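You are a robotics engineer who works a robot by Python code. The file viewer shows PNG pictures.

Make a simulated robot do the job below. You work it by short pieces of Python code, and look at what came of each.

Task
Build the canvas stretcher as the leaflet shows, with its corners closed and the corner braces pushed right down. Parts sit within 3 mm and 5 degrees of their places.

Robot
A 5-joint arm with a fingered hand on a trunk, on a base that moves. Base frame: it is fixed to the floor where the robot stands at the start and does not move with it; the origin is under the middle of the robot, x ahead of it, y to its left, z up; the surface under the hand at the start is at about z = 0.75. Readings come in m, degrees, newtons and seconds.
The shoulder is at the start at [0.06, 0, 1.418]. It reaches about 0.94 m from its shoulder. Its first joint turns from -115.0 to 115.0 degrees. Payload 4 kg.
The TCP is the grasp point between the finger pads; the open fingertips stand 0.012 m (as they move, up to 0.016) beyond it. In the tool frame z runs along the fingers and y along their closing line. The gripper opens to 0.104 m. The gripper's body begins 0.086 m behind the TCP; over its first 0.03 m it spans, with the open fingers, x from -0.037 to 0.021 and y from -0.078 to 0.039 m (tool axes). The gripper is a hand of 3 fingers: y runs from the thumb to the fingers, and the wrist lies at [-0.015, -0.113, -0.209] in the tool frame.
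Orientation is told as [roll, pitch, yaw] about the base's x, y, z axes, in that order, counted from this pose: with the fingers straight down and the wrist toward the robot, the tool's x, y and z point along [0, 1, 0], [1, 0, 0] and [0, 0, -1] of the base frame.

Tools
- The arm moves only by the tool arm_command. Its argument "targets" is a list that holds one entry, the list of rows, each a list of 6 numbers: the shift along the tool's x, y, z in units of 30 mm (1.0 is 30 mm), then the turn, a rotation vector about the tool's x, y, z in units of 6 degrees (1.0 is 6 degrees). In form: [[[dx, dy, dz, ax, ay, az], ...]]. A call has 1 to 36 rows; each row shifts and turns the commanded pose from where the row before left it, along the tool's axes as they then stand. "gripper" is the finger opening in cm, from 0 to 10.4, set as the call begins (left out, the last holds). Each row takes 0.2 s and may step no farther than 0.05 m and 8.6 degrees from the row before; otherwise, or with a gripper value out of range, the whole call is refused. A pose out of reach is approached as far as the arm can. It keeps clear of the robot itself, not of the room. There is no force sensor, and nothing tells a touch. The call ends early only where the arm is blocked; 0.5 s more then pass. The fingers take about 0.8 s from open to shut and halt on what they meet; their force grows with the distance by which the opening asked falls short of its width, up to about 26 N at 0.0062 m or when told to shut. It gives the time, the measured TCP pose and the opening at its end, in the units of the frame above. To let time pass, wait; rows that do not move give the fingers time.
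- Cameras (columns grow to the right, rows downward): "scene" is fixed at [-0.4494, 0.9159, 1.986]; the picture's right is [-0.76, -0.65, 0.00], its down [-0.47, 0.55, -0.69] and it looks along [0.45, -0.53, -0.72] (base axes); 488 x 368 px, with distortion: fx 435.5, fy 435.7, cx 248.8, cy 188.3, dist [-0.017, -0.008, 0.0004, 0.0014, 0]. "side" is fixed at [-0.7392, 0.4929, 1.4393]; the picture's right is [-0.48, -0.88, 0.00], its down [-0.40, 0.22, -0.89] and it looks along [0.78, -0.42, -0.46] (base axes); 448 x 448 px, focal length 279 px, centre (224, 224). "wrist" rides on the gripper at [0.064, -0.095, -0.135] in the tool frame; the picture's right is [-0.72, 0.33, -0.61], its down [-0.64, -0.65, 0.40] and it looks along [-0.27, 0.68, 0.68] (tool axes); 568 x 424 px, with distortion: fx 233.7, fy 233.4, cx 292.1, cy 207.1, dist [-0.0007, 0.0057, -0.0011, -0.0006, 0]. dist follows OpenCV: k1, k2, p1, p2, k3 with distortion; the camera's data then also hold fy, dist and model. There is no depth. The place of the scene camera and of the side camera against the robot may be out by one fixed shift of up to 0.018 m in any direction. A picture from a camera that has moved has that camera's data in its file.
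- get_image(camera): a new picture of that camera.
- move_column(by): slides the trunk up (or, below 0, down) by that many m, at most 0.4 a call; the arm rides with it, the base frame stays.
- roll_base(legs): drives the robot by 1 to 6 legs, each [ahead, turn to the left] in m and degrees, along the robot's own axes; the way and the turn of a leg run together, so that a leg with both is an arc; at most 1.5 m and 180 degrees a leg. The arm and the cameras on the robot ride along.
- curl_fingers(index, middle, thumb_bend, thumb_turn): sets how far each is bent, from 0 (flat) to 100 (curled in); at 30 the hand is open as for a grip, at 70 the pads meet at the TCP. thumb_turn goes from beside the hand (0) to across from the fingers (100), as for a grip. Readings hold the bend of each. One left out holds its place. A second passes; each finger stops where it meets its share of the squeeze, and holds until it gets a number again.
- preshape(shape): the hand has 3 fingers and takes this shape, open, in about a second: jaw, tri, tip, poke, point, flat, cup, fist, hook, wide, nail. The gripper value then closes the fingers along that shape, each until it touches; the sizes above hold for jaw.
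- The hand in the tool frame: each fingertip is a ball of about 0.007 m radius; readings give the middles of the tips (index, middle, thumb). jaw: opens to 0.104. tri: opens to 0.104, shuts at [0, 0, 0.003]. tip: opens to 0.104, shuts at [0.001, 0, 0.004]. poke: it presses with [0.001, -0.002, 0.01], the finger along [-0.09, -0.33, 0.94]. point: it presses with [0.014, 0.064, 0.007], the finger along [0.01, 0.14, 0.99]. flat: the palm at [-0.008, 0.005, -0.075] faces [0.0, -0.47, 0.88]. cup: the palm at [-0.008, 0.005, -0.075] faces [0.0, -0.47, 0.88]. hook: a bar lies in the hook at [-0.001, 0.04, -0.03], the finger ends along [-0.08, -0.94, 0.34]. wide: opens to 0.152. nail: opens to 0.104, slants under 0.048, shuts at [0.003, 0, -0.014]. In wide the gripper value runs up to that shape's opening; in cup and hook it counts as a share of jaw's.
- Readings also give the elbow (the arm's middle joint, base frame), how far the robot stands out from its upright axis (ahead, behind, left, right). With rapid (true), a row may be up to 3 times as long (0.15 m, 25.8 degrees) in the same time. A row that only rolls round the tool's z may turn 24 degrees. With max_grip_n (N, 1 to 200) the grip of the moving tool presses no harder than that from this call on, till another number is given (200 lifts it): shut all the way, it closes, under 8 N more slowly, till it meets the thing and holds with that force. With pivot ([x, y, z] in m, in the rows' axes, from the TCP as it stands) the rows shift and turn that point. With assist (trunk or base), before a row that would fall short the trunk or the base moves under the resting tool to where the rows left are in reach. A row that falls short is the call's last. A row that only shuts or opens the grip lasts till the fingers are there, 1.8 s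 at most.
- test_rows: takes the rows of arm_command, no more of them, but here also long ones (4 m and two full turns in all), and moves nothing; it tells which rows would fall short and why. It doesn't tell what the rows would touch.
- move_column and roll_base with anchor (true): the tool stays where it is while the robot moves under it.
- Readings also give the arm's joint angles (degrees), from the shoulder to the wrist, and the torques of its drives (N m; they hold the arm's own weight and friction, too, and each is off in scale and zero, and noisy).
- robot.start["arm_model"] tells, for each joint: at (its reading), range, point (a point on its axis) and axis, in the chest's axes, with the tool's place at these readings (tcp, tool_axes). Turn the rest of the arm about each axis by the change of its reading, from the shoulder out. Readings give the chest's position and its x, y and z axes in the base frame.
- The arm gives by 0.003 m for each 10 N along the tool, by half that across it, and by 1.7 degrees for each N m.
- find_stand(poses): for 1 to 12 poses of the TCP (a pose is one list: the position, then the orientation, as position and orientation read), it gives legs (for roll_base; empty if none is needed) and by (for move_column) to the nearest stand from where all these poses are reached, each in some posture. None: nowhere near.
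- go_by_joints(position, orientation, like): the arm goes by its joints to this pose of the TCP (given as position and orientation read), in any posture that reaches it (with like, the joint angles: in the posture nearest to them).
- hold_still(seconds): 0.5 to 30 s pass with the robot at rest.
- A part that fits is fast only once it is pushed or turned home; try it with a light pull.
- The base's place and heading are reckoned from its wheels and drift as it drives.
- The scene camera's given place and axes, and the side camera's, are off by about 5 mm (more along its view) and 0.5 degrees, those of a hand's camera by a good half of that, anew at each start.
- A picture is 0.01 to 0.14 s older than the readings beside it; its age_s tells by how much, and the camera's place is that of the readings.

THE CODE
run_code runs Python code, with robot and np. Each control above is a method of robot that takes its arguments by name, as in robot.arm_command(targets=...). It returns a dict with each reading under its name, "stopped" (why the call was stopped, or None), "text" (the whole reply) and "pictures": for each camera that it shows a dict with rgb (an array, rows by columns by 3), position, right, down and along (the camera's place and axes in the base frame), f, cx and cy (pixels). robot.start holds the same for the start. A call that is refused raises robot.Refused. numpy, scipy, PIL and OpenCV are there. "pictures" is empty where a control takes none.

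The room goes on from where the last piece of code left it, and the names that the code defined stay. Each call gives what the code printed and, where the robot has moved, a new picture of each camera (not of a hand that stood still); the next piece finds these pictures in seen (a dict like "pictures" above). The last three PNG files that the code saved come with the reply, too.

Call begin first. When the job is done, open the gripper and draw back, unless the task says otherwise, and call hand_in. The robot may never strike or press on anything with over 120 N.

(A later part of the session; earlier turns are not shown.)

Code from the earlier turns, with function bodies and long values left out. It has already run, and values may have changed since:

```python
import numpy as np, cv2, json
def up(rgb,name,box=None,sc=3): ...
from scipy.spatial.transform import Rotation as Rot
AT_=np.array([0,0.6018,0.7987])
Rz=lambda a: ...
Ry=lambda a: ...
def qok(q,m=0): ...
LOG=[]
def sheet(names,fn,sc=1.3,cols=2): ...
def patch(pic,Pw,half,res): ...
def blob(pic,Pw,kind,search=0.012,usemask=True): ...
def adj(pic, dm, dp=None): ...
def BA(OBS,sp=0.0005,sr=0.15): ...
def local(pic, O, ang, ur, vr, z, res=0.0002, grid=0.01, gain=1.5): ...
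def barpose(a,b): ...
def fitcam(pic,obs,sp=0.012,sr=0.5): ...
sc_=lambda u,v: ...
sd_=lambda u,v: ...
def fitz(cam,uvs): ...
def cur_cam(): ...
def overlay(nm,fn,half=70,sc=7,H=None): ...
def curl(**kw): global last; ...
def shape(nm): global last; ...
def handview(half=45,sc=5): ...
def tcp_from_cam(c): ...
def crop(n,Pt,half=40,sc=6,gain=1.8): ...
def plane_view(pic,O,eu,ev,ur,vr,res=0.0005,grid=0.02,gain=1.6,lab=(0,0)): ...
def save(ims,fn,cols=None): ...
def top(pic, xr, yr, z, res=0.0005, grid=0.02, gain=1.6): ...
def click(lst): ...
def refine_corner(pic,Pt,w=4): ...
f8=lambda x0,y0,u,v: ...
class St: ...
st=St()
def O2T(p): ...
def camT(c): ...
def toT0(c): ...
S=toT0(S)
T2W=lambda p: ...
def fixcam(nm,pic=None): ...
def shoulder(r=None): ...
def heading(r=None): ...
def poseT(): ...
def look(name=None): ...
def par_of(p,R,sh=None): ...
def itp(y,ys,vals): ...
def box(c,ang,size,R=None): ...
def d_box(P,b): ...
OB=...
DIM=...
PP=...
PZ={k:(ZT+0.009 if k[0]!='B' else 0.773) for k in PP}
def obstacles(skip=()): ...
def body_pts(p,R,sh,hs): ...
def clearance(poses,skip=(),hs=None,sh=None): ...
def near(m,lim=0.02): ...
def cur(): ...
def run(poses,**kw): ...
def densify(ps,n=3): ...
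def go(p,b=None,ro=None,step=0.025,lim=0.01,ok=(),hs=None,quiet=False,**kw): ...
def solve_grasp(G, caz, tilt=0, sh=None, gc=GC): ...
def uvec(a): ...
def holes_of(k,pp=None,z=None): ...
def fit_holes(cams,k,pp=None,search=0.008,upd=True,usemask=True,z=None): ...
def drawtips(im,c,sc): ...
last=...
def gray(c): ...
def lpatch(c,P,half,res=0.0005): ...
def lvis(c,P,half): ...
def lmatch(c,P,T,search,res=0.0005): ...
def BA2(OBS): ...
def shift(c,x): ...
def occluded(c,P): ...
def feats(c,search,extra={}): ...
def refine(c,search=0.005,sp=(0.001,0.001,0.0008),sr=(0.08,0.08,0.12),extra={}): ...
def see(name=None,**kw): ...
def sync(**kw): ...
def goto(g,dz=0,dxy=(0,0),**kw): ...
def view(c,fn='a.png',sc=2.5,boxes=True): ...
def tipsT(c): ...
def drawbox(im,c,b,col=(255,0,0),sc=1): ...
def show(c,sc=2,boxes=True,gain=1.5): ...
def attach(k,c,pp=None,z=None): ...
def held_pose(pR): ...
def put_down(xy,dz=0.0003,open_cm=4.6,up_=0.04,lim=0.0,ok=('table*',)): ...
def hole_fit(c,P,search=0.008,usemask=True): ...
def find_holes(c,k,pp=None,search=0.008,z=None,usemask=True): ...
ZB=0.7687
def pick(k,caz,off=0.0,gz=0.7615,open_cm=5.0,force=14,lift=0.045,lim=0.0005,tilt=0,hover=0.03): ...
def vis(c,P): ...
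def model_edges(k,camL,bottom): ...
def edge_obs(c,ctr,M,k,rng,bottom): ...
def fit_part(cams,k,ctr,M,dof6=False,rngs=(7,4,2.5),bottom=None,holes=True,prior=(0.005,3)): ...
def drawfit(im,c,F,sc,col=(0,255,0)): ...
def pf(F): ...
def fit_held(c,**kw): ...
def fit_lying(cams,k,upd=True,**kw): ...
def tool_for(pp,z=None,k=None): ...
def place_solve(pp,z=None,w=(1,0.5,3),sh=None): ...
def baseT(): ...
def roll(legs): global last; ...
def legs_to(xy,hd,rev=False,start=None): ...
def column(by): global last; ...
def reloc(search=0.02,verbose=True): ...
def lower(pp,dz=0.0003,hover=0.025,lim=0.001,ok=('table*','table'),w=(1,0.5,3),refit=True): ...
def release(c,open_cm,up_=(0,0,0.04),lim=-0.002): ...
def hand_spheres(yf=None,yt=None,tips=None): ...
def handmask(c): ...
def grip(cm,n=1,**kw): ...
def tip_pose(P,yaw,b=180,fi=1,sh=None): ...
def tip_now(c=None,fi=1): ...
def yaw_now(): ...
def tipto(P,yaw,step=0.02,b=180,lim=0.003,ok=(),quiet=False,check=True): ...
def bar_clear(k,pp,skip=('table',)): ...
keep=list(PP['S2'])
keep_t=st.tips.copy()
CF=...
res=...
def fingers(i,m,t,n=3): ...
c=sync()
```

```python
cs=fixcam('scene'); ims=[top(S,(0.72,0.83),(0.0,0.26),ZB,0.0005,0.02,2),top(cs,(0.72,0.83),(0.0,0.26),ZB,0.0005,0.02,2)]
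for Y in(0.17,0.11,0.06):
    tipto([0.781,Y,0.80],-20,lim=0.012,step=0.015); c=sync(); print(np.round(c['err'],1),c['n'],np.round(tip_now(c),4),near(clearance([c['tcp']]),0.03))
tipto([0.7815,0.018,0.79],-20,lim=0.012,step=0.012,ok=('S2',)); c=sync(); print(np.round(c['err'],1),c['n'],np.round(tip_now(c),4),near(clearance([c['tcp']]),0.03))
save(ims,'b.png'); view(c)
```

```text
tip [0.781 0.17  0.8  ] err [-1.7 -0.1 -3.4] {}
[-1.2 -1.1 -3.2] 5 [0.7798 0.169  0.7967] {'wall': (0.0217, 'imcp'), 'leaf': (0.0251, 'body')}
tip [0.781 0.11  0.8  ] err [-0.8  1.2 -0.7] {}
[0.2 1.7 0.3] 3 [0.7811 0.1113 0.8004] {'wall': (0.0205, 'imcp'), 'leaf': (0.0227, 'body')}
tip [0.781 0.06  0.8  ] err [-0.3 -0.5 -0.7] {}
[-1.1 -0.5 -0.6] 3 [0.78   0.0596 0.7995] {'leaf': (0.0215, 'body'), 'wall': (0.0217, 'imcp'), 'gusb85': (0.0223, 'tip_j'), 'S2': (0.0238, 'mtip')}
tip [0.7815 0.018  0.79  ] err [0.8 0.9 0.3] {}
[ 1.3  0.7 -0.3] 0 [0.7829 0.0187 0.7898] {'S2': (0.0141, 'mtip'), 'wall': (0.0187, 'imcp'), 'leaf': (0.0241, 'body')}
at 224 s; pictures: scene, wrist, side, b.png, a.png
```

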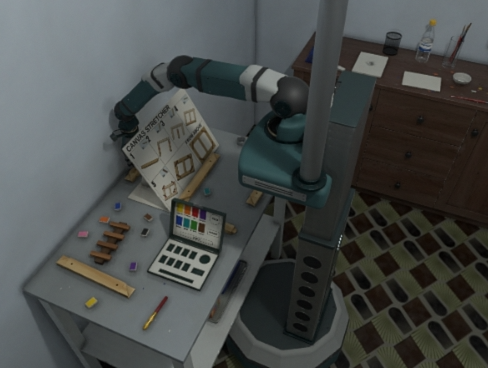

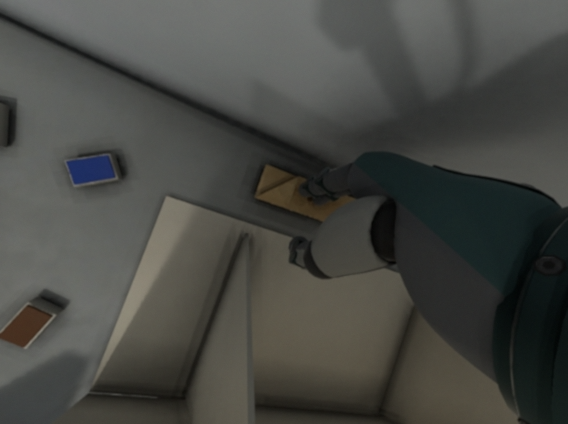

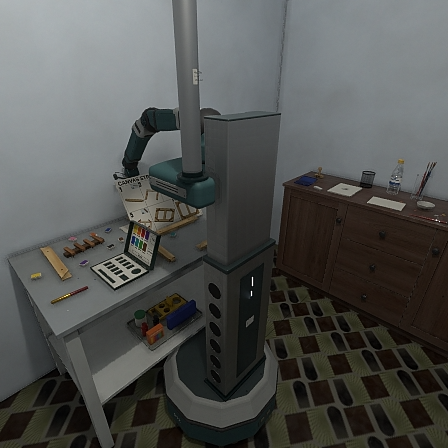

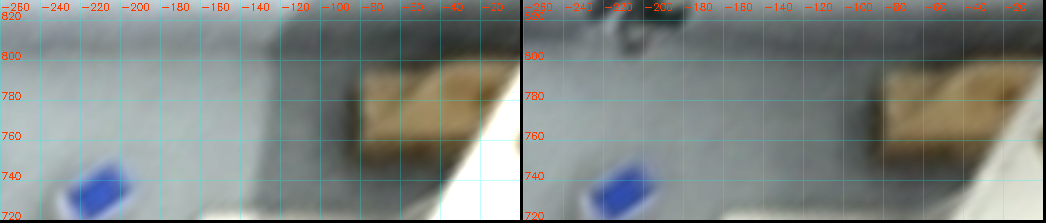

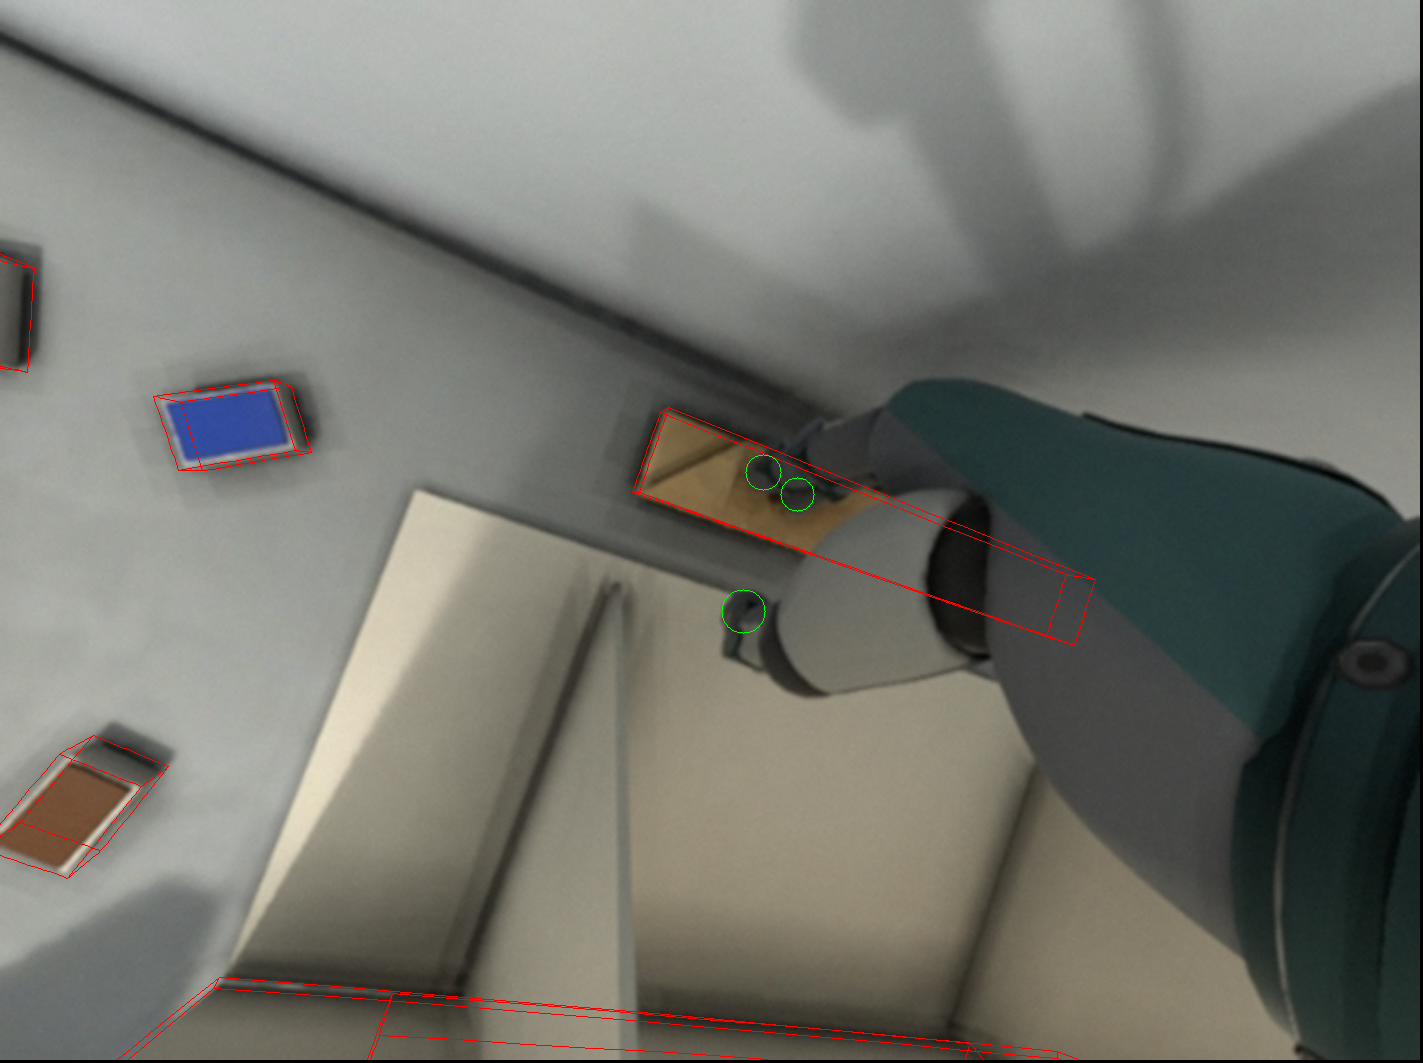

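```python
tipto([0.7813,0.0184,0.781],-20,step=0.004,check=False); c=sync(); print(np.round(tip_now(c),4))
tipto([0.7813,0.0184,0.7735],-20,step=0.002,check=False); c=see(); print(np.round(tipsT(c),4),last['joint torques'])
tipto([0.777,0.048,0.7735],-20,step=0.004,check=False); c=see(); print(np.round(tipsT(c),4),last['joint torques'])
PP['S2']=[0.780,-0.016,-92]
try: F=fit_lying(c,'S2',rngs=(10,6,3),holes=False)
except Exception as ex_: print(ex_)
view(c)
```

```text
tip [0.7813 0.0184 0.781 ] err [ 0.2 -0.5  1. ] {'S2': (0.0053, 'mtip')}
[0.7821 0.0178 0.782 ]
tip [0.7813 0.0184 0.7735] err [1.4 0.6 2. ] {'S2': (-0.0022, 'mtip')}
[[0.7858 0.0371 0.7803]
 [0.7813 0.0214 0.7753]
 [0.7479 0.044  0.8179]] [0.31, -19.77, -0.47, -3.34, -0.01, 0.2, -0.06]
tip [0.777  0.048  0.7735] err [ 1.2 -2.8  1.5] {'S2': (-0.0022, 'mtip')}
[[0.7802 0.0639 0.7806]
 [0.7777 0.0435 0.7754]
 [0.7373 0.0679 0.8182]] [-1.34, -19.89, -0.44, -4.07, -0.07, 0.0, -0.04]
S2 [ 0.7821 -0.007   0.7597] ang -89.80 tilt [ 0. -0.] n 19 0 med 0.11 sd [0.7  0.53 0.01 0.   0.   0.54]
at 228 s; pictures: scene, wrist, side, a.png
```

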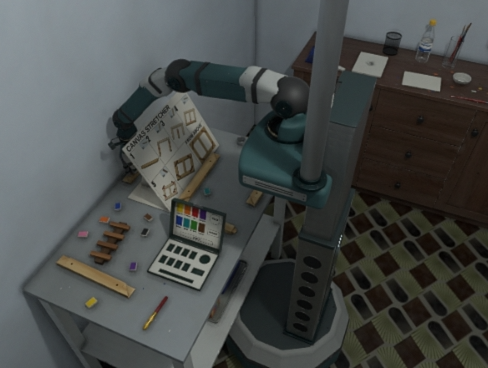

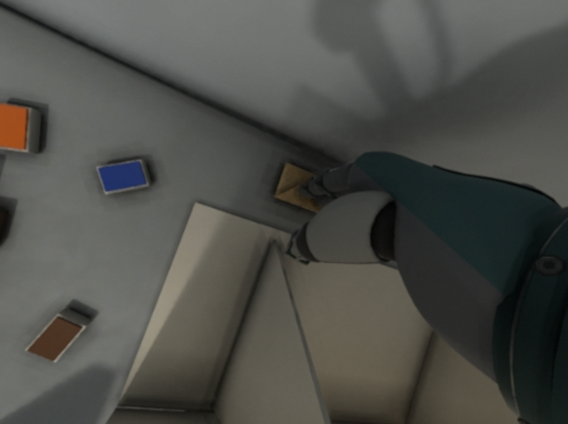

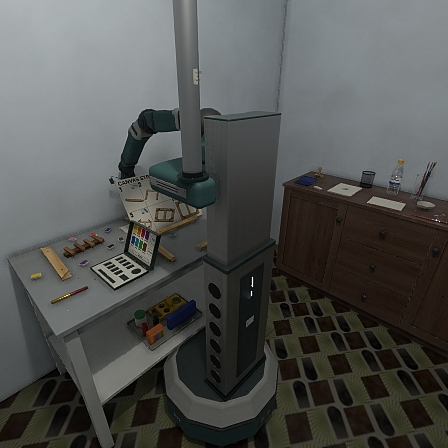

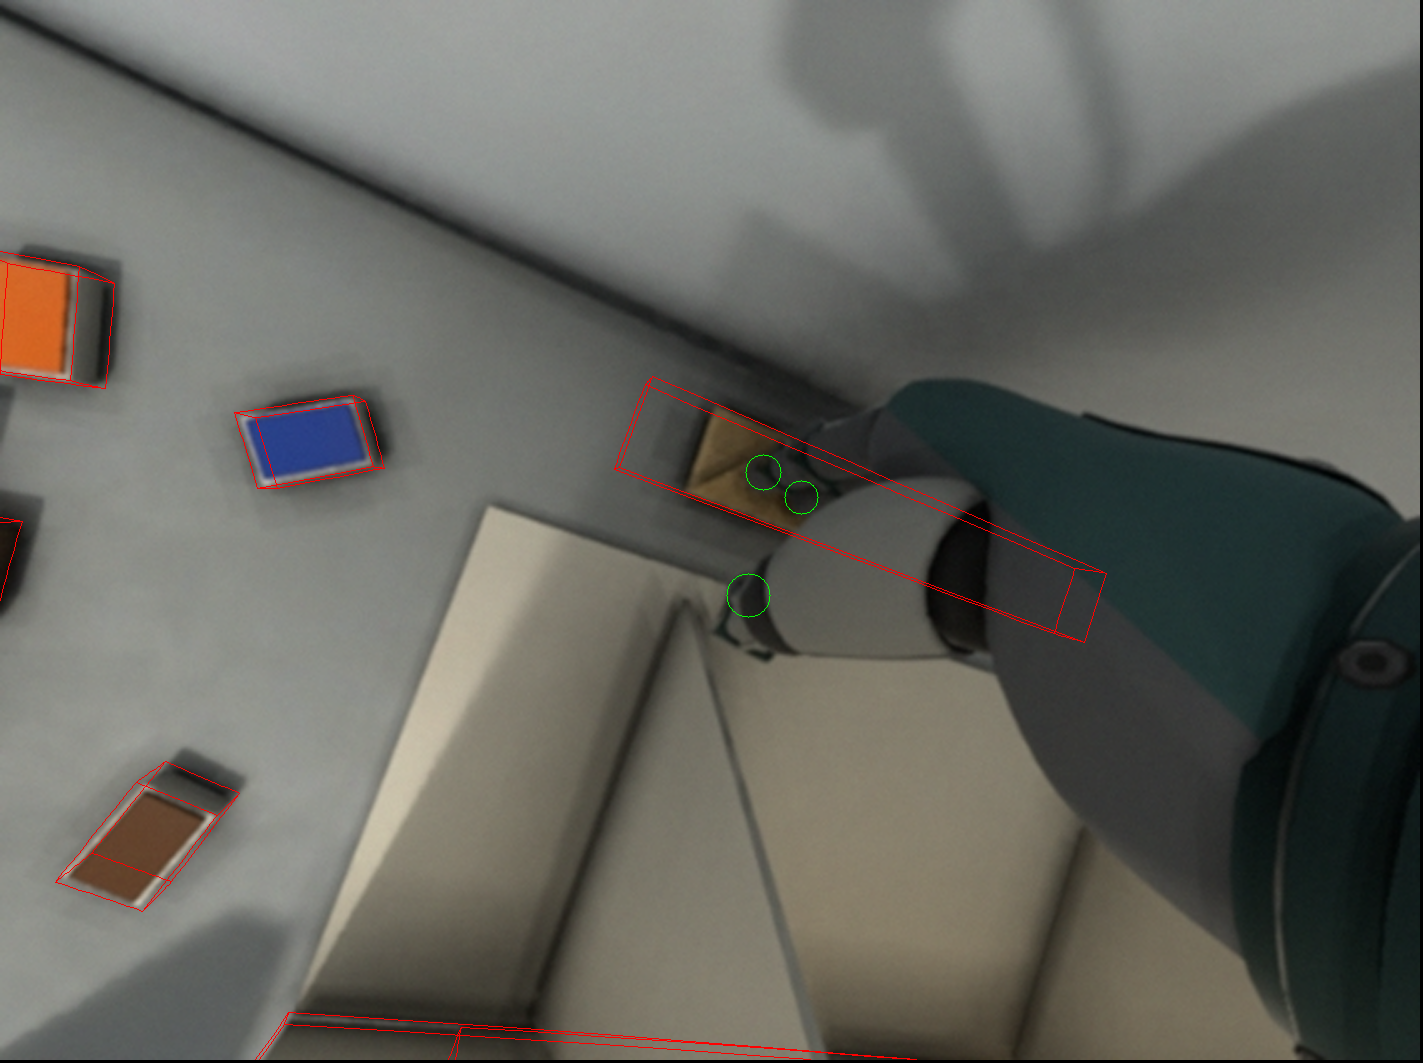

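```python
for r in LOG[-8:]: print(r['clock'],r['bend'],r['fingertips'],r['joint torques'])
cs=fixcam('scene')
save([top(c,(0.68,0.84),(0.0,0.26),ZB,0.0003,0.01,2),top(cs,(0.68,0.84),(0.0,0.26),ZB,0.0003,0.01,2)],'a.png',1)
up(np.clip(c['rgb']*2.0,0,255).astype(np.uint8),'b.png',(250,140,410,290),8)
```

```text
218.3 [22.0, 20.0, 87.0, 100.0] [[0.0069, 0.0705, -0.0017], [-0.0109, 0.0768, -0.0004], [0.0006, 0.015, -0.0072]] [-0.26, -24.72, 0.05, -6.42, -0.07, -0.07, -0.06]
219.8 [22.0, 20.0, 89.0, 96.0] [[0.0069, 0.0705, -0.0017], [-0.0109, 0.0768, -0.0004], [-0.0058, 0.0113, -0.0044]] [-0.72, -24.25, -0.32, -5.39, -0.04, -0.07, -0.06]
221.1 [22.0, 20.0, 98.0, 94.0] [[0.0069, 0.0705, -0.0017], [-0.0109, 0.0768, -0.0004], [-0.0053, 0.0153, -0.0084]] [0.1, -23.12, -0.09, -5.74, -0.04, 0.04, -0.07]
222.4 [22.0, 20.0, 97.0, 82.0] [[0.0069, 0.0705, -0.0017], [-0.0109, 0.0768, -0.0004], [0.007, 0.018, -0.01]] [-0.58, -23.26, -0.43, -5.98, -0.02, -0.06, 0.02]
223.7 [22.0, 20.0, 86.0, 100.0] [[0.0069, 0.0705, -0.0017], [-0.0109, 0.0768, -0.0004], [-0.0058, 0.0108, -0.0045]] [-0.17, -24.18, -0.18, -5.25, -0.04, -0.19, -0.06]
224.8 [22.0, 20.0, 98.0, 93.0] [[0.0069, 0.0705, -0.0017], [-0.0109, 0.0768, -0.0004], [-0.0039, 0.0146, -0.0094]] [-0.56, -23.53, -0.37, -5.34, 0.01, -0.05, -0.05]
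226.3 [22.0, 21.0, 98.0, 90.0] [[0.0069, 0.0705, -0.0017], [-0.0094, 0.0743, 0.0017], [0.0006, 0.0176, -0.0095]] [0.31, -19.77, -0.47, -3.34, -0.01, 0.2, -0.06]
228.4 [22.0, 19.0, 97.0, 92.0] [[0.0069, 0.0705, -0.0017], [-0.0131, 0.0772, -0.0003], [-0.0038, 0.0146, -0.0075]] [-1.34, -19.89, -0.44, -4.07, -0.07, 0.0, -0.04]
at 228 s; pictures: a.png, b.png
```

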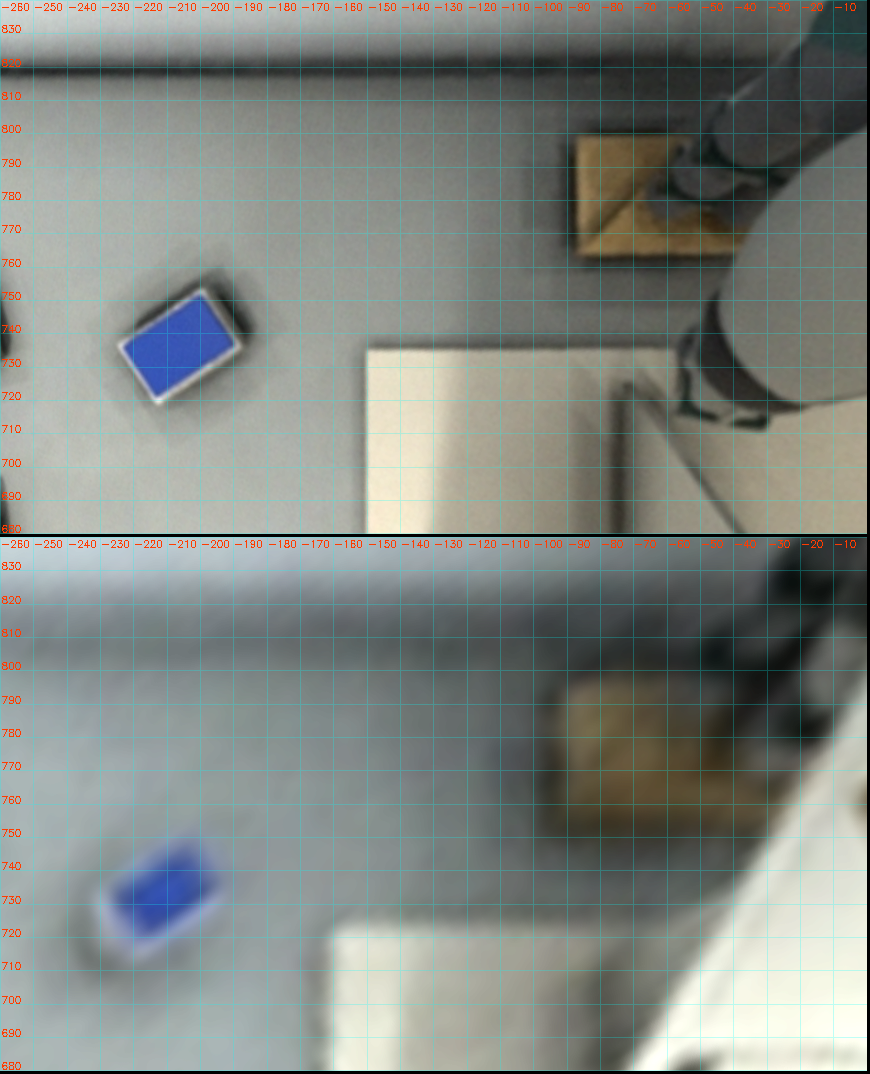

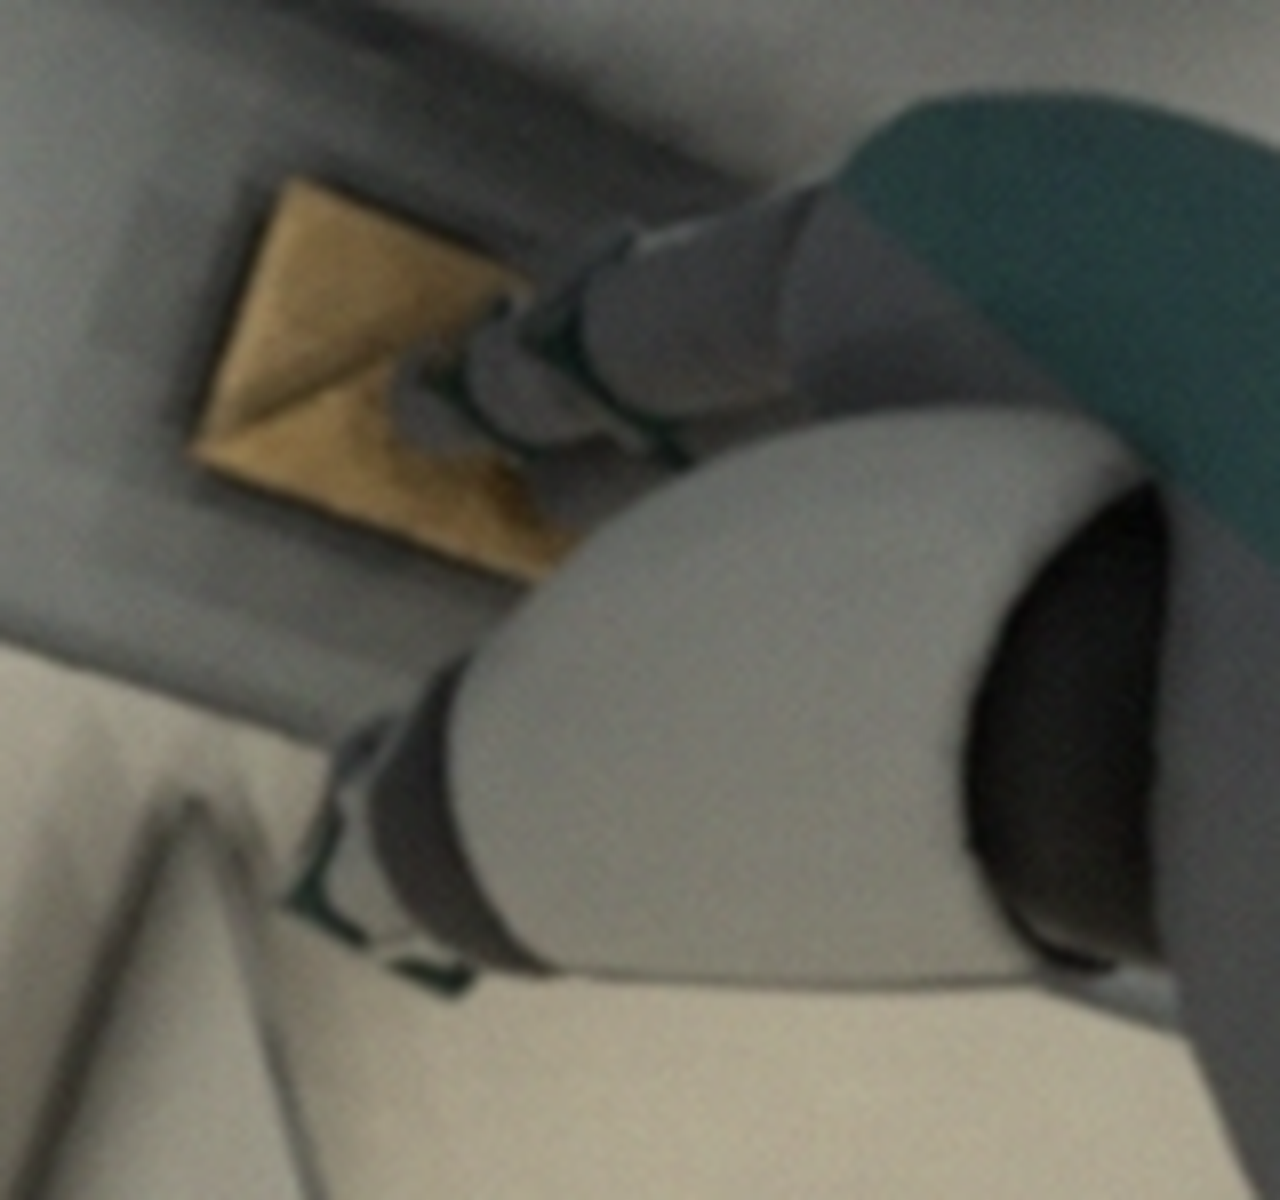

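```python
PP['S2']=[0.7822,-0.0325,-89.5]
tipto([0.778,0.047,0.785],-20,step=0.004,check=False)
for i in range(3): r=curl(thumb_bend=100); print(r['bend'],r['fingertips'])
for i in range(2): last=robot.hold_still(seconds=0.5); print(last['bend'],last['fingertips'])
st.tips=np.array(last['fingertips']); c=sync()
tipto([0.780,0.040,0.781],-20,step=0.004,check=False); c=sync(); c1=c; print(np.round(tip_now(c),4),last['joint torques'])
tipto([0.780,0.040,0.7725],-20,step=0.002,check=False); c=see(); c2=c; print(np.round(tipsT(c),4)[1],last['joint torques'])
ims=[top(c2,(0.75,0.82),(0.0,0.2),ZB,0.0002,0.01,2)]
for Y in(0.05,0.06,0.07):
    tipto([0.779,Y,0.7725],-20,step=0.002,check=False,quiet=True); c=see(); print(np.round(tipsT(c),4)[1],last['joint torques'],last['fingertips'][1]); ims.append(top(c,(0.75,0.82),(0.0,0.2),ZB,0.0002,0.01,2))
save(ims,'a.png',1)
```

```text
tip [0.778 0.047 0.785] err [-0.1 -0.3 -0.5] {'S2': (-0.0009, 'mtip')}
[22.0, 18.0, 100.0, 92.0] [[0.0069, 0.0705, -0.0017], [-0.0091, 0.0805, -0.0039], [-0.002, 0.0233, -0.0121]]
[22.0, 18.0, 100.0, 91.0] [[0.0069, 0.0705, -0.0017], [-0.0091, 0.0805, -0.0039], [-0.0028, 0.0234, -0.0127]]
[22.0, 18.0, 100.0, 93.0] [[0.0069, 0.0705, -0.0017], [-0.0091, 0.0805, -0.0039], [-0.004, 0.023, -0.0124]]
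[22.0, 18.0, 100.0, 93.0] [[0.0069, 0.0705, -0.0017], [-0.0091, 0.0805, -0.0039], [-0.004, 0.023, -0.0124]]
[22.0, 18.0, 100.0, 93.0] [[0.0069, 0.0705, -0.0017], [-0.0091, 0.0805, -0.0039], [-0.004, 0.023, -0.0124]]
tip [0.78  0.04  0.781] err [ 0.1 -0.8  0.1] {'S2': (0.0053, 'mtip')}
[0.7796 0.0405 0.7809] [-0.08, -23.94, -0.27, -5.36, -0.02, -0.18, -0.04]
tip [0.78   0.04   0.7725] err [ 0.5 -0.9  1.7] {'S2': (-0.0032, 'mtip')}
[0.7819 0.0406 0.7765] [-1.48, -21.08, -0.14, -5.23, 0.0, -0.22, -0.01]
[0.7882 0.0559 0.7761] [-0.53, -23.79, -0.08, -5.21, -0.04, -0.09, 0.04] [-0.0015, 0.083, -0.0106]
[0.7883 0.065  0.7771] [-0.69, -23.2, -0.35, -5.59, -0.07, 0.01, -0.04] [-0.0015, 0.083, -0.0106]
[0.7882 0.0753 0.7764] [-0.42, -23.71, -0.37, -5.12, -0.01, -0.16, -0.04] [-0.0015, 0.083, -0.0106]
at 241 s; pictures: scene, wrist, side, a.png
```

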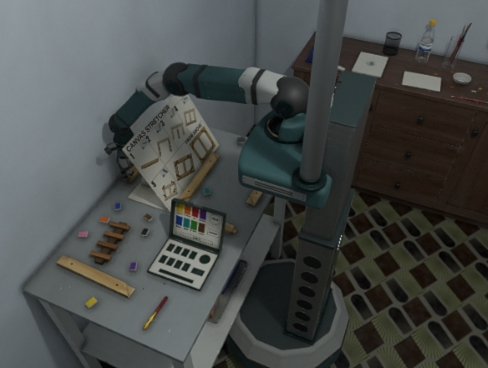

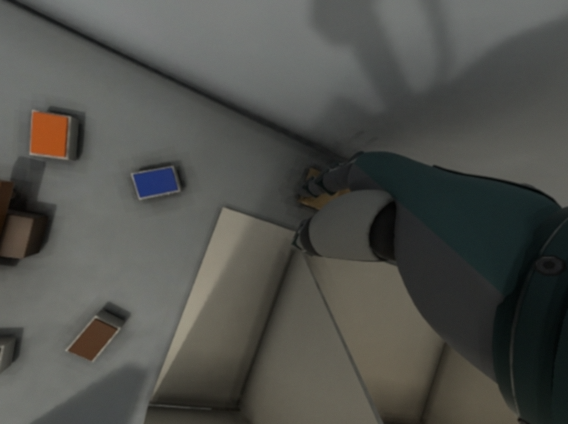

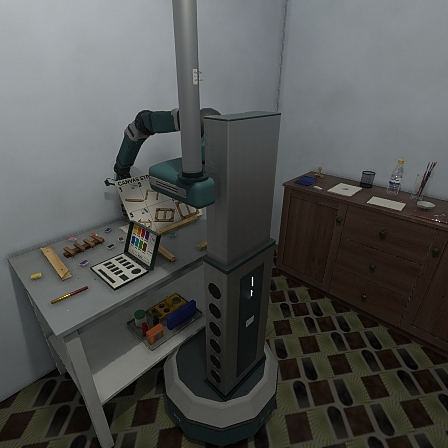

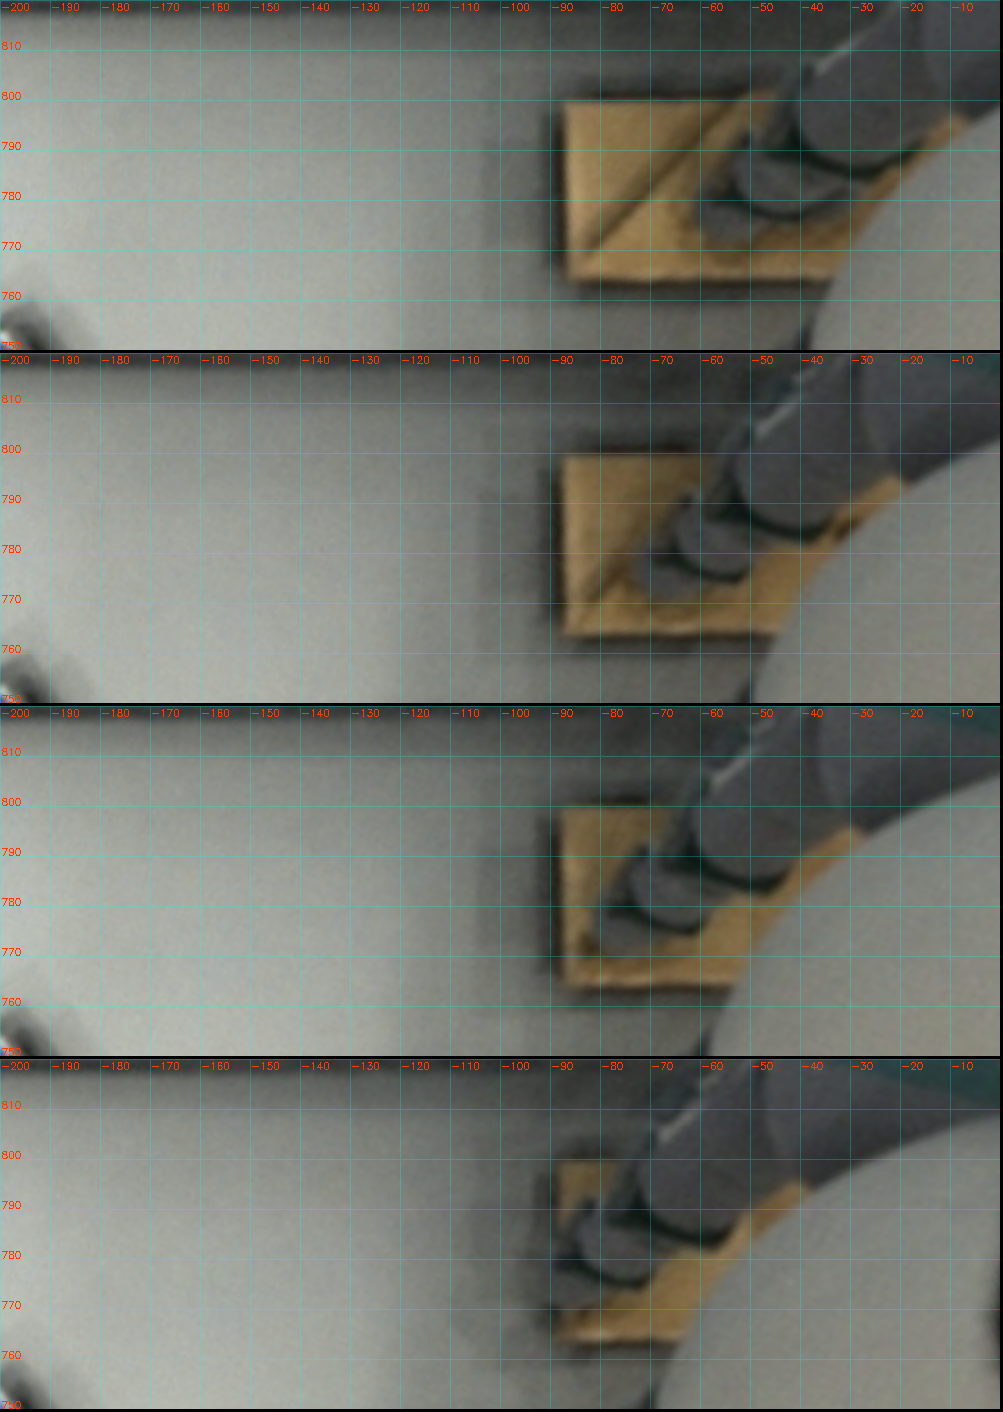

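```python
PP['S2']=[0.7828,-0.0335,-89.3]
go(st.cmd[0]+[0,0,0.02],step=0.005,lim=-0.01); c=sync()
fingers(18,15,100,2); c=sync(); print(tip_now(c))
for sh in(shoulder(),shoulder()-[0,0,0.08],np.array([0.21,0.0535,1.307]),np.array([0.25,0.0535,1.307]),np.array([0.25,0.0535,1.4])):
  for P in([0.785,-0.168,0.76],[0.77,-0.06,0.76],[0.765,0.0,0.76]):
    res=[]
    for b in(175,178,180,183,186):
        for yaw in(-45,-35,-20,-5):
            g=tip_pose(P,yaw,b,1,sh)
            if not qok(g['q'],2): continue
            m=clearance([(g['p'],g['R'])],('S2','table','plate'),None,sh); res.append((min(v[0] for v in m.values()),b,yaw,round(g['q'][3]),near(m,0.025)))
    res.sort(key=lambda r:-r[0]); print(sh,P,res[:2])
```

```text
at [0.7195 0.1014 0.8378] b 180.0 ro 21.9 err mm [ 1.3 -0.7  0.1] deg [-0.  -0.1 -0.1] w 0.0339 {'S2': (-0.0019, 'mtip')}
[18.0, 15.0, 100.0, 93.0] [[0.008, 0.076, -0.0058], [-0.0113, 0.0843, -0.0033], [-0.004, 0.023, -0.0124]] [0.0411 0.0481 0.0039]
[0.7816 0.0665 0.7907]
[0.1406 0.0553 1.3077] [0.785, -0.168, 0.76] [(0.0107, 178, -20, 28, {'leaf': (0.0107, 'fore'), 'wall': (0.0239, 'ipip')}), (0.0105, 178, -35, 28, {'leaf': (0.0105, 'fore'), 'wall': (0.0202, 'ipip')})]
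[0.1406 0.0553 1.3077] [0.77, -0.06, 0.76] [(0.0207, 183, -20, 42, {'leaf': (0.0207, 'fore')}), (0.0205, 183, -35, 41, {'leaf': (0.0205, 'fore')})]
[0.1406 0.0553 1.3077] [0.765, 0.0, 0.76] [(0.0223, 186, -20, 41, {'leaf': (0.0223, 'fore')}), (0.0222, 186, -5, 41, {'leaf': (0.0222, 'fore')})]
[0.1406 0.0553 1.2277] [0.785, -0.168, 0.76] [(0.0137, 178, -35, 48, {'leaf': (0.0137, 'fore'), 'wall': (0.0202, 'ipip')}), (0.0137, 178, -20, 48, {'leaf': (0.0137, 'fore'), 'wall': (0.0239, 'ipip')})]
[0.1406 0.0553 1.2277] [0.77, -0.06, 0.76] [(0.0211, 186, -20, 50, {'leaf': (0.0211, 'fore'), 'wall': (0.0228, 'wrist')}), (0.021, 183, -35, 56, {'leaf': (0.021, 'fore')})]
[0.1406 0.0553 1.2277] [0.765, 0.0, 0.76] [(0.0228, 186, -20, 55, {'leaf': (0.0228, 'fore')}), (0.0227, 186, -35, 54, {'leaf': (0.0227, 'fore'), 'wall': (0.0242, 'wrist')})]
[0.21   0.0535 1.307 ] [0.785, -0.168, 0.76] [(0.0236, 183, -5, 53, {'wall': (0.0236, 'mpip'), 'gusb-167': (0.0247, 'tmcp'), 'gus-167': (0.0248, 'tip_j')}), (0.0224, 180, -20, 60, {'wall': (0.0224, 'ipip'), 'leaf': (0.0236, 'wrist')})]
[0.21   0.0535 1.307 ] [0.77, -0.06, 0.76] [(0.0253, 183, -35, 70, {}), (0.024, 186, -5, 65, {'wall': (0.024, 'wrist')})]
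[0.21   0.0535 1.307 ] [0.765, 0.0, 0.76] [(0.0275, 186, -20, 70, {}), (0.0243, 186, -35, 69, {'wall': (0.0243, 'wrist')})]
[0.25   0.0535 1.307 ] [0.785, -0.168, 0.76] [(0.0236, 183, -5, 67, {'wall': (0.0236, 'mpip'), 'gusb-167': (0.0246, 'tmcp'), 'gus-167': (0.0247, 'tip_j')}), (0.0224, 180, -20, 72, {'wall': (0.0224, 'ipip'), 'leaf': (0.0236, 'wrist')})]
[0.25   0.0535 1.307 ] [0.77, -0.06, 0.76] [(0.0252, 183, -35, 81, {}), (0.0241, 186, -5, 77, {'wall': (0.0241, 'wrist')})]
[0.25   0.0535 1.307 ] [0.765, 0.0, 0.76] [(0.0275, 186, -20, 81, {}), (0.0243, 186, -35, 80, {'wall': (0.0243, 'wrist')})]
[0.25   0.0535 1.4   ] [0.785, -0.168, 0.76] [(0.0236, 183, -5, 47, {'wall': (0.0236, 'mpip'), 'gusb-167': (0.0246, 'tmcp'), 'gus-167': (0.0247, 'tip_j')}), (0.0224, 180, -20, 54, {'wall': (0.0224, 'ipip'), 'leaf': (0.0236, 'wrist')})]
[0.25   0.0535 1.4   ] [0.77, -0.06, 0.76] [(0.0252, 183, -35, 65, {}), (0.0241, 186, -5, 61, {'wall': (0.0241, 'wrist')})]
[0.25   0.0535 1.4   ] [0.765, 0.0, 0.76] [(0.0275, 186, -20, 65, {}), (0.0243, 186, -35, 65, {'wall': (0.0243, 'wrist')})]
at 244 s; pictures: scene, wrist, side
```

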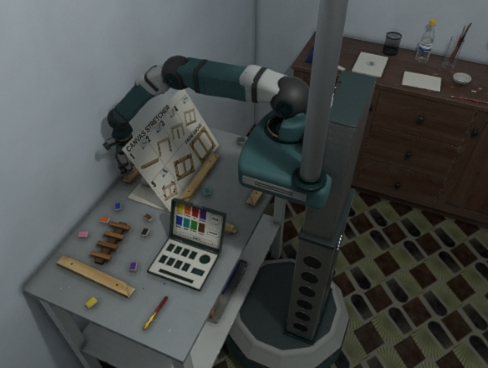

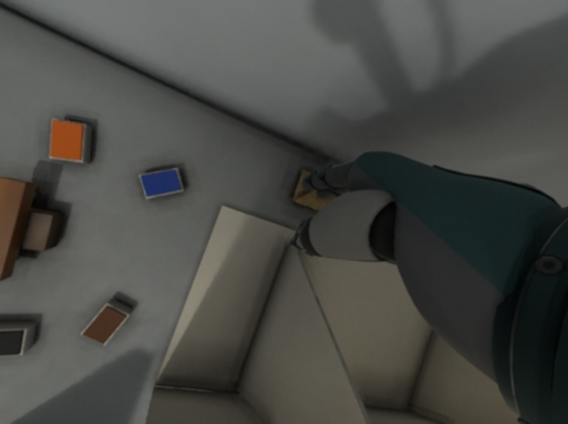

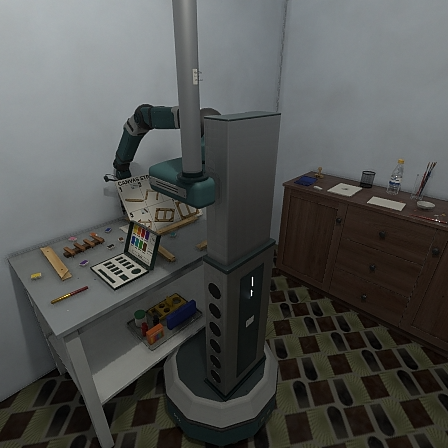

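```python
tipto([0.783,0.14,0.805],-20,lim=0.012,step=0.015); c=sync()
tipto([0.78,0.25,0.84],-20,lim=0.012,step=0.02); c=sync()
tipto([0.66,0.30,0.93],-20,lim=0.015); c=sync()
fingers(46,15,100,2)
roll([(0.07,0)]); c=reloc(0.012); print(shoulder(),c['keys'])
tipto([0.78,0.25,0.84],-20,lim=0.012); c=sync(); print(c['err'],c['n'],c['dx'])
```

```text
tip [0.783 0.14  0.805] err [-0.5  1.7 -2.4] {}
tip [0.78 0.25 0.84] err [ 0.9 -0.8  3. ] {}
tip [0.66 0.3  0.93] err [ 1.6 -2.6 -0.7] {}
[46.0, 15.0, 100.0, 93.0] [[0.0067, 0.0375, 0.0036], [-0.0113, 0.0843, -0.0033], [-0.004, 0.023, -0.0124]] [0.0254 0.0481 0.0039]
base [0.151 0.057] -0.1
reloc [0.7 1.1 0.3] [-0.02 -0.11  0.13] 9 0.11
reloc [-0.1  0.   0.2] [-0.02 -0.12 -0.  ] 9 0.11
[0.2121 0.0565 1.3079] ['b1', 'b2', 'b3', 'pink', 'purple', 'teal', 'w1', 'w2', 'yel']
tip [0.78 0.25 0.84] err [-0.7  2.2 -1. ] {}
[-1.4724  0.9022 -0.4919] 4 [ 0.0001 -0.0013  0.0001 -0.0002  0.0002 -0.0008]
at 254 s; pictures: scene, wrist, side
```

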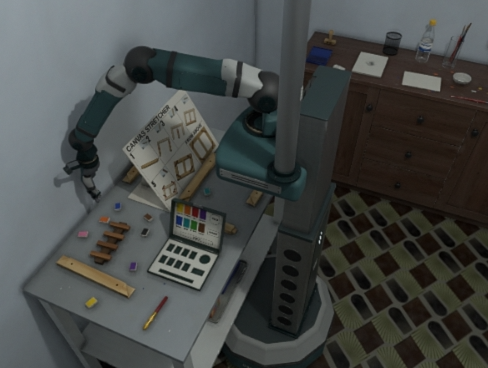

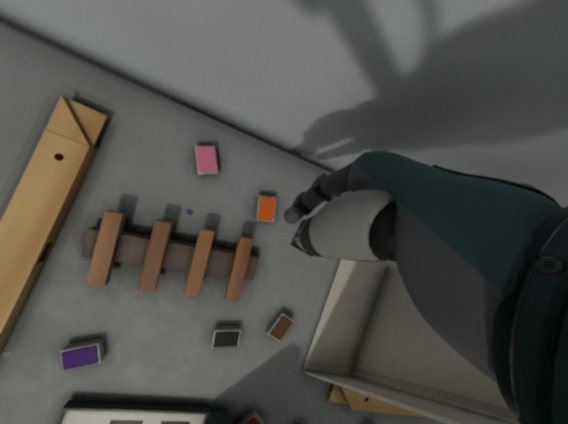

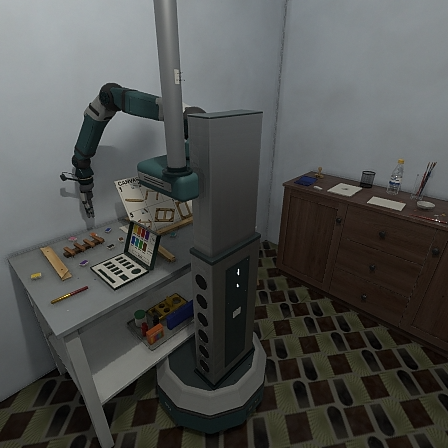

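```python
for Y in(0.17,0.10,0.03,-0.04,-0.11,-0.172):
    tipto([0.786,Y,0.80],-18,b=181.5,lim=0.014,step=0.018,quiet=True); c=sync(); print(Y,np.round(c['err'],1),c['n'],np.round(tip_now(c),4),near(clearance([c['tcp']]),0.026))
F=fit_lying(c,'S2'); view(c)
```

```text
0.17 [ 1.1 -0.2  1.8] 4 [0.7868 0.1696 0.8016] {'wall': (0.0199, 'imcp')}
0.1 [-1.4 -0.7 -1.4] 3 [0.7848 0.0993 0.7988] {'wall': (0.0226, 'imcp'), 'leaf': (0.0245, 'body'), 'S2': (0.0257, 'mtip')}
0.03 [-1.   2.  -1.9] 3 [0.7852 0.032  0.7983] {'wall': (0.0222, 'imcp'), 'S2': (0.0226, 'mtip'), 'leaf': (0.0251, 'body')}
-0.04 [-0.2 -0.5  2.7] 0 [ 0.7855 -0.0405  0.8024] {'wall': (0.021, 'imcp')}
-0.11 [ 2.8  0.9 -1.6] 0 [ 0.7886 -0.109   0.7982] {'wall': (0.0182, 'imcp'), 'S2': (0.0225, 'mtip')}
-0.172 [-2.7  0.   3. ] 0 [ 0.783  -0.1719  0.8027] {'wall': (0.0237, 'imcp'), 'leaf': (0.0248, 'body')}
S2 [ 0.7843 -0.033   0.7597] ang -88.93 tilt [-0.  0.] n 117 2 med 0.54 sd [0.07 0.1  0.01 0.   0.   0.06]
at 262 s; pictures: scene, wrist, side, a.png
```

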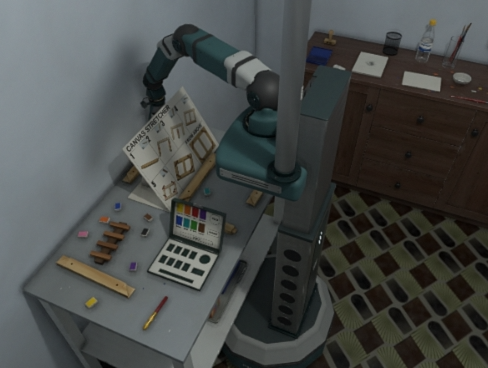

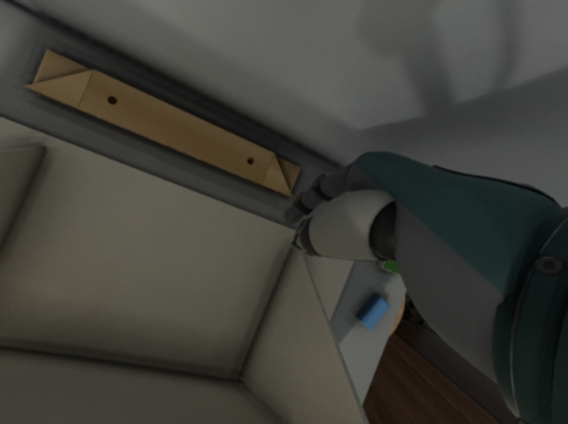

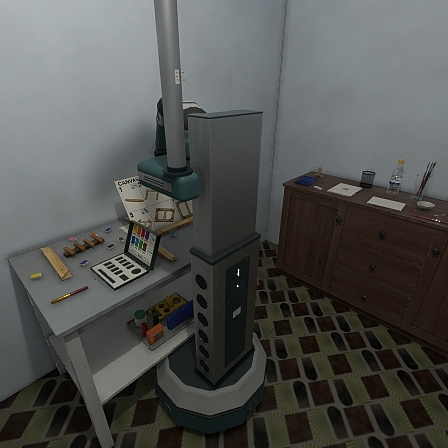

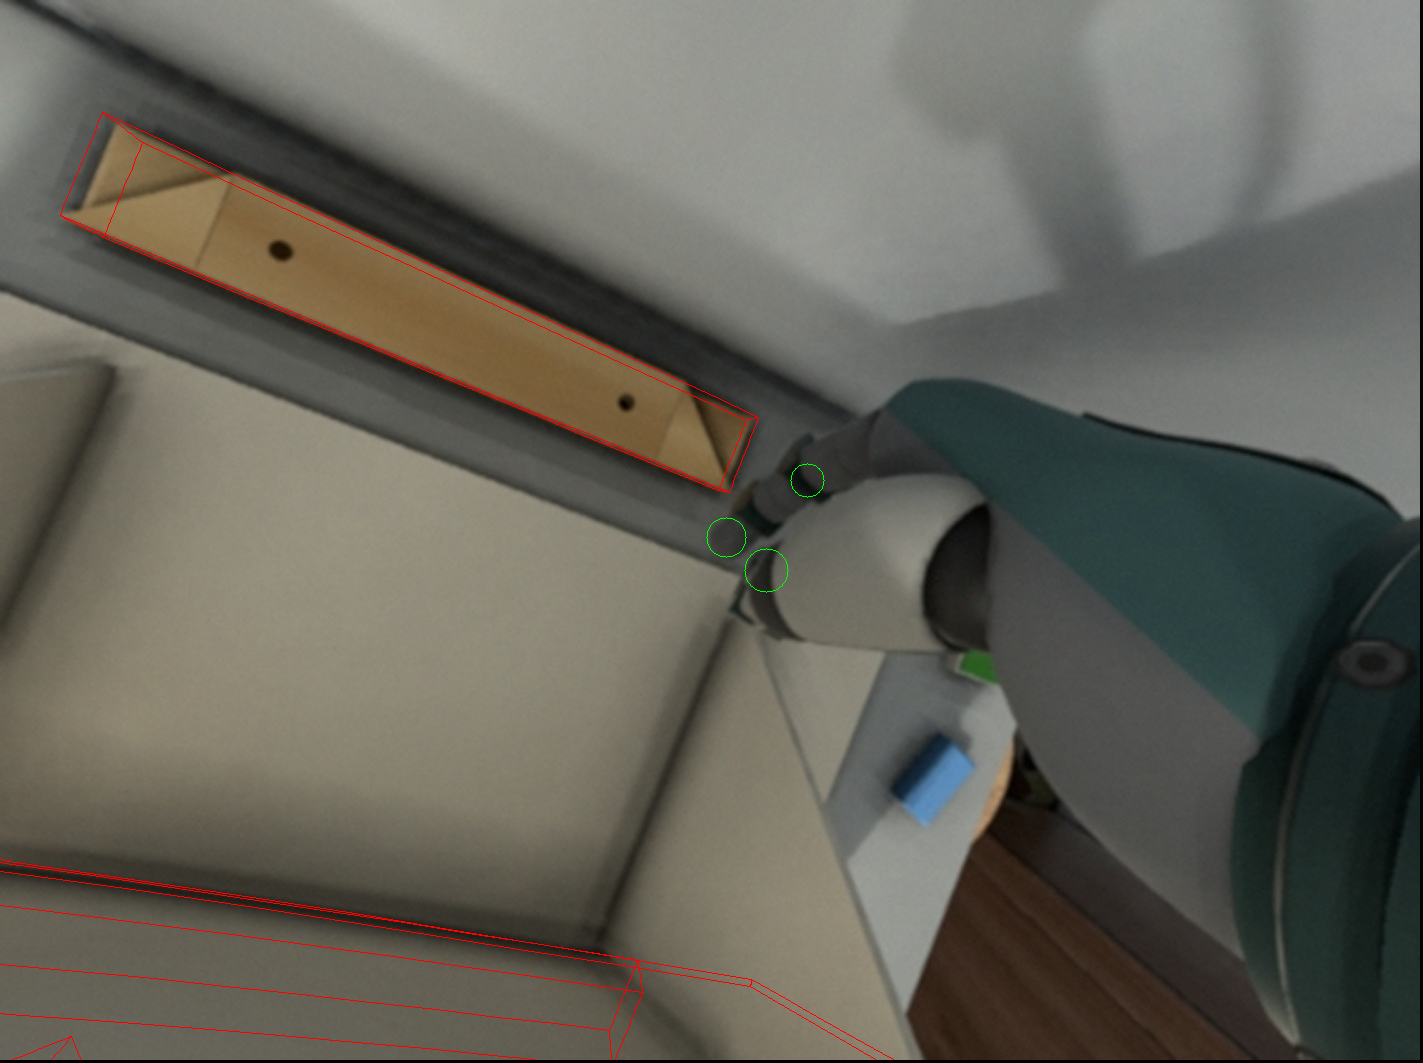

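```python
def blend(a,b,g):
    rv=Rot.from_matrix(a[1].T@b[1]).as_rotvec(); return a[0]+(b[0]-a[0])*g, a[1]@Rot.from_rotvec(rv*g).as_matrix()
def sync(gain=0.55,**kw):
    c=see(**kw); d=(c['tcp'][0]-st.cmd[0])*1000
    if np.linalg.norm(d)>5: gain=max(gain,0.8)
    st.cmd=blend(st.cmd,c['tcp'],gain); c['err']=d; return c
def zfix(c,k):
    F=fit_part(c,k,[PP[k][0],PP[k][1],PZ[k]],Rz(PP[k][2]),True,rngs=(9,5,2.5),bottom=False,prior=(0.005,2))
    dz=PZ[k]-F['ctr'][2]; c2=shift(c,np.array([0,0,dz,0,0,0])); c2['dz']=dz
    PP[k]=[F['ctr'][0],F['ctr'][1],F['ang']]; return c2
bX=lambda X:float(np.clip(181.5+(0.786-X)*230,177,186))
c=zfix(c,'S2'); print(c['dz'],PP['S2']); st.cmd=blend(st.cmd,c['tcp'],0.5)
tipto([0.786,-0.170,0.772],-18,b=181.5,lim=0.004,step=0.008); c=zfix(sync(),'S2'); print(c['dz'],tip_now(c),PP['S2'])
tipto([0.786,-0.168,0.7608],-18,b=181.5,lim=0.001,step=0.005); c=zfix(sync(),'S2'); print(c['dz'],tip_now(c),PP['S2'])
def pushS2(X,Y):
    t0=tip_now(); tipto([X,Y,0.7608],-18,b=bX(X),lim=0.008,step=0.004,ok=('S2','table'),quiet=True)
    PP['S2'][1]=Y+0.125; PP['S2'][2]=-90+np.degrees((X-XQ())/0.18); PP['S2'][0]=X-0.12*np.radians(PP['S2'][2]+90)
    c=zfix(sync(),'S2'); print('dz %.4f'%c['dz'],'tip',np.round(tip_now(c),4),'bar',np.round(PP['S2'],4),'Q %.4f'%XQ(),'rear %.4f'%(PP['S2'][0]+0.12*np.radians(PP['S2'][2]+90)),near(clearance([c['tcp']],('S2','table')),0.02)); return c
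XQ=lambda:PP['S2'][0]-0.06*np.radians(PP['S2'][2]+90)
c=pushS2(0.787,-0.152); c=pushS2(0.795,-0.135); view(c)
```

```text
-0.0031994539070652195 [np.float64(0.7842402971273876), np.float64(-0.033616365431034426), np.float64(-89.13418701305068)]
tip [ 0.786 -0.17   0.772] err [ 3.8  0.6 -0.1] {}
-0.0023238979519540903 [ 0.7889 -0.1696  0.7712] [np.float64(0.7851628661326284), np.float64(-0.0333066307963462), np.float64(-89.20669717372425)]
tip [ 0.786  -0.168   0.7608] err [1.8 0.3 0.3] {'table': (0.0033, 'mtip')}
-0.00305126781564935 [ 0.7878 -0.1686  0.7586] [np.float64(0.7855795475331284), np.float64(-0.03305309926206043), np.float64(-89.20261744781278)]
dz -0.0022 tip [ 0.7885 -0.1528  0.7582] bar [  0.786   -0.028  -89.3427] Q 0.7853 rear 0.7873 {'wall': (0.0189, 'imcp')}
dz -0.0017 tip [ 0.7954 -0.1358  0.759 ] bar [  0.7856  -0.0112 -87.1117] Q 0.7826 rear 0.7916 {'wall': (0.0142, 'imcp')}
at 267 s; pictures: scene, wrist, side, a.png
```

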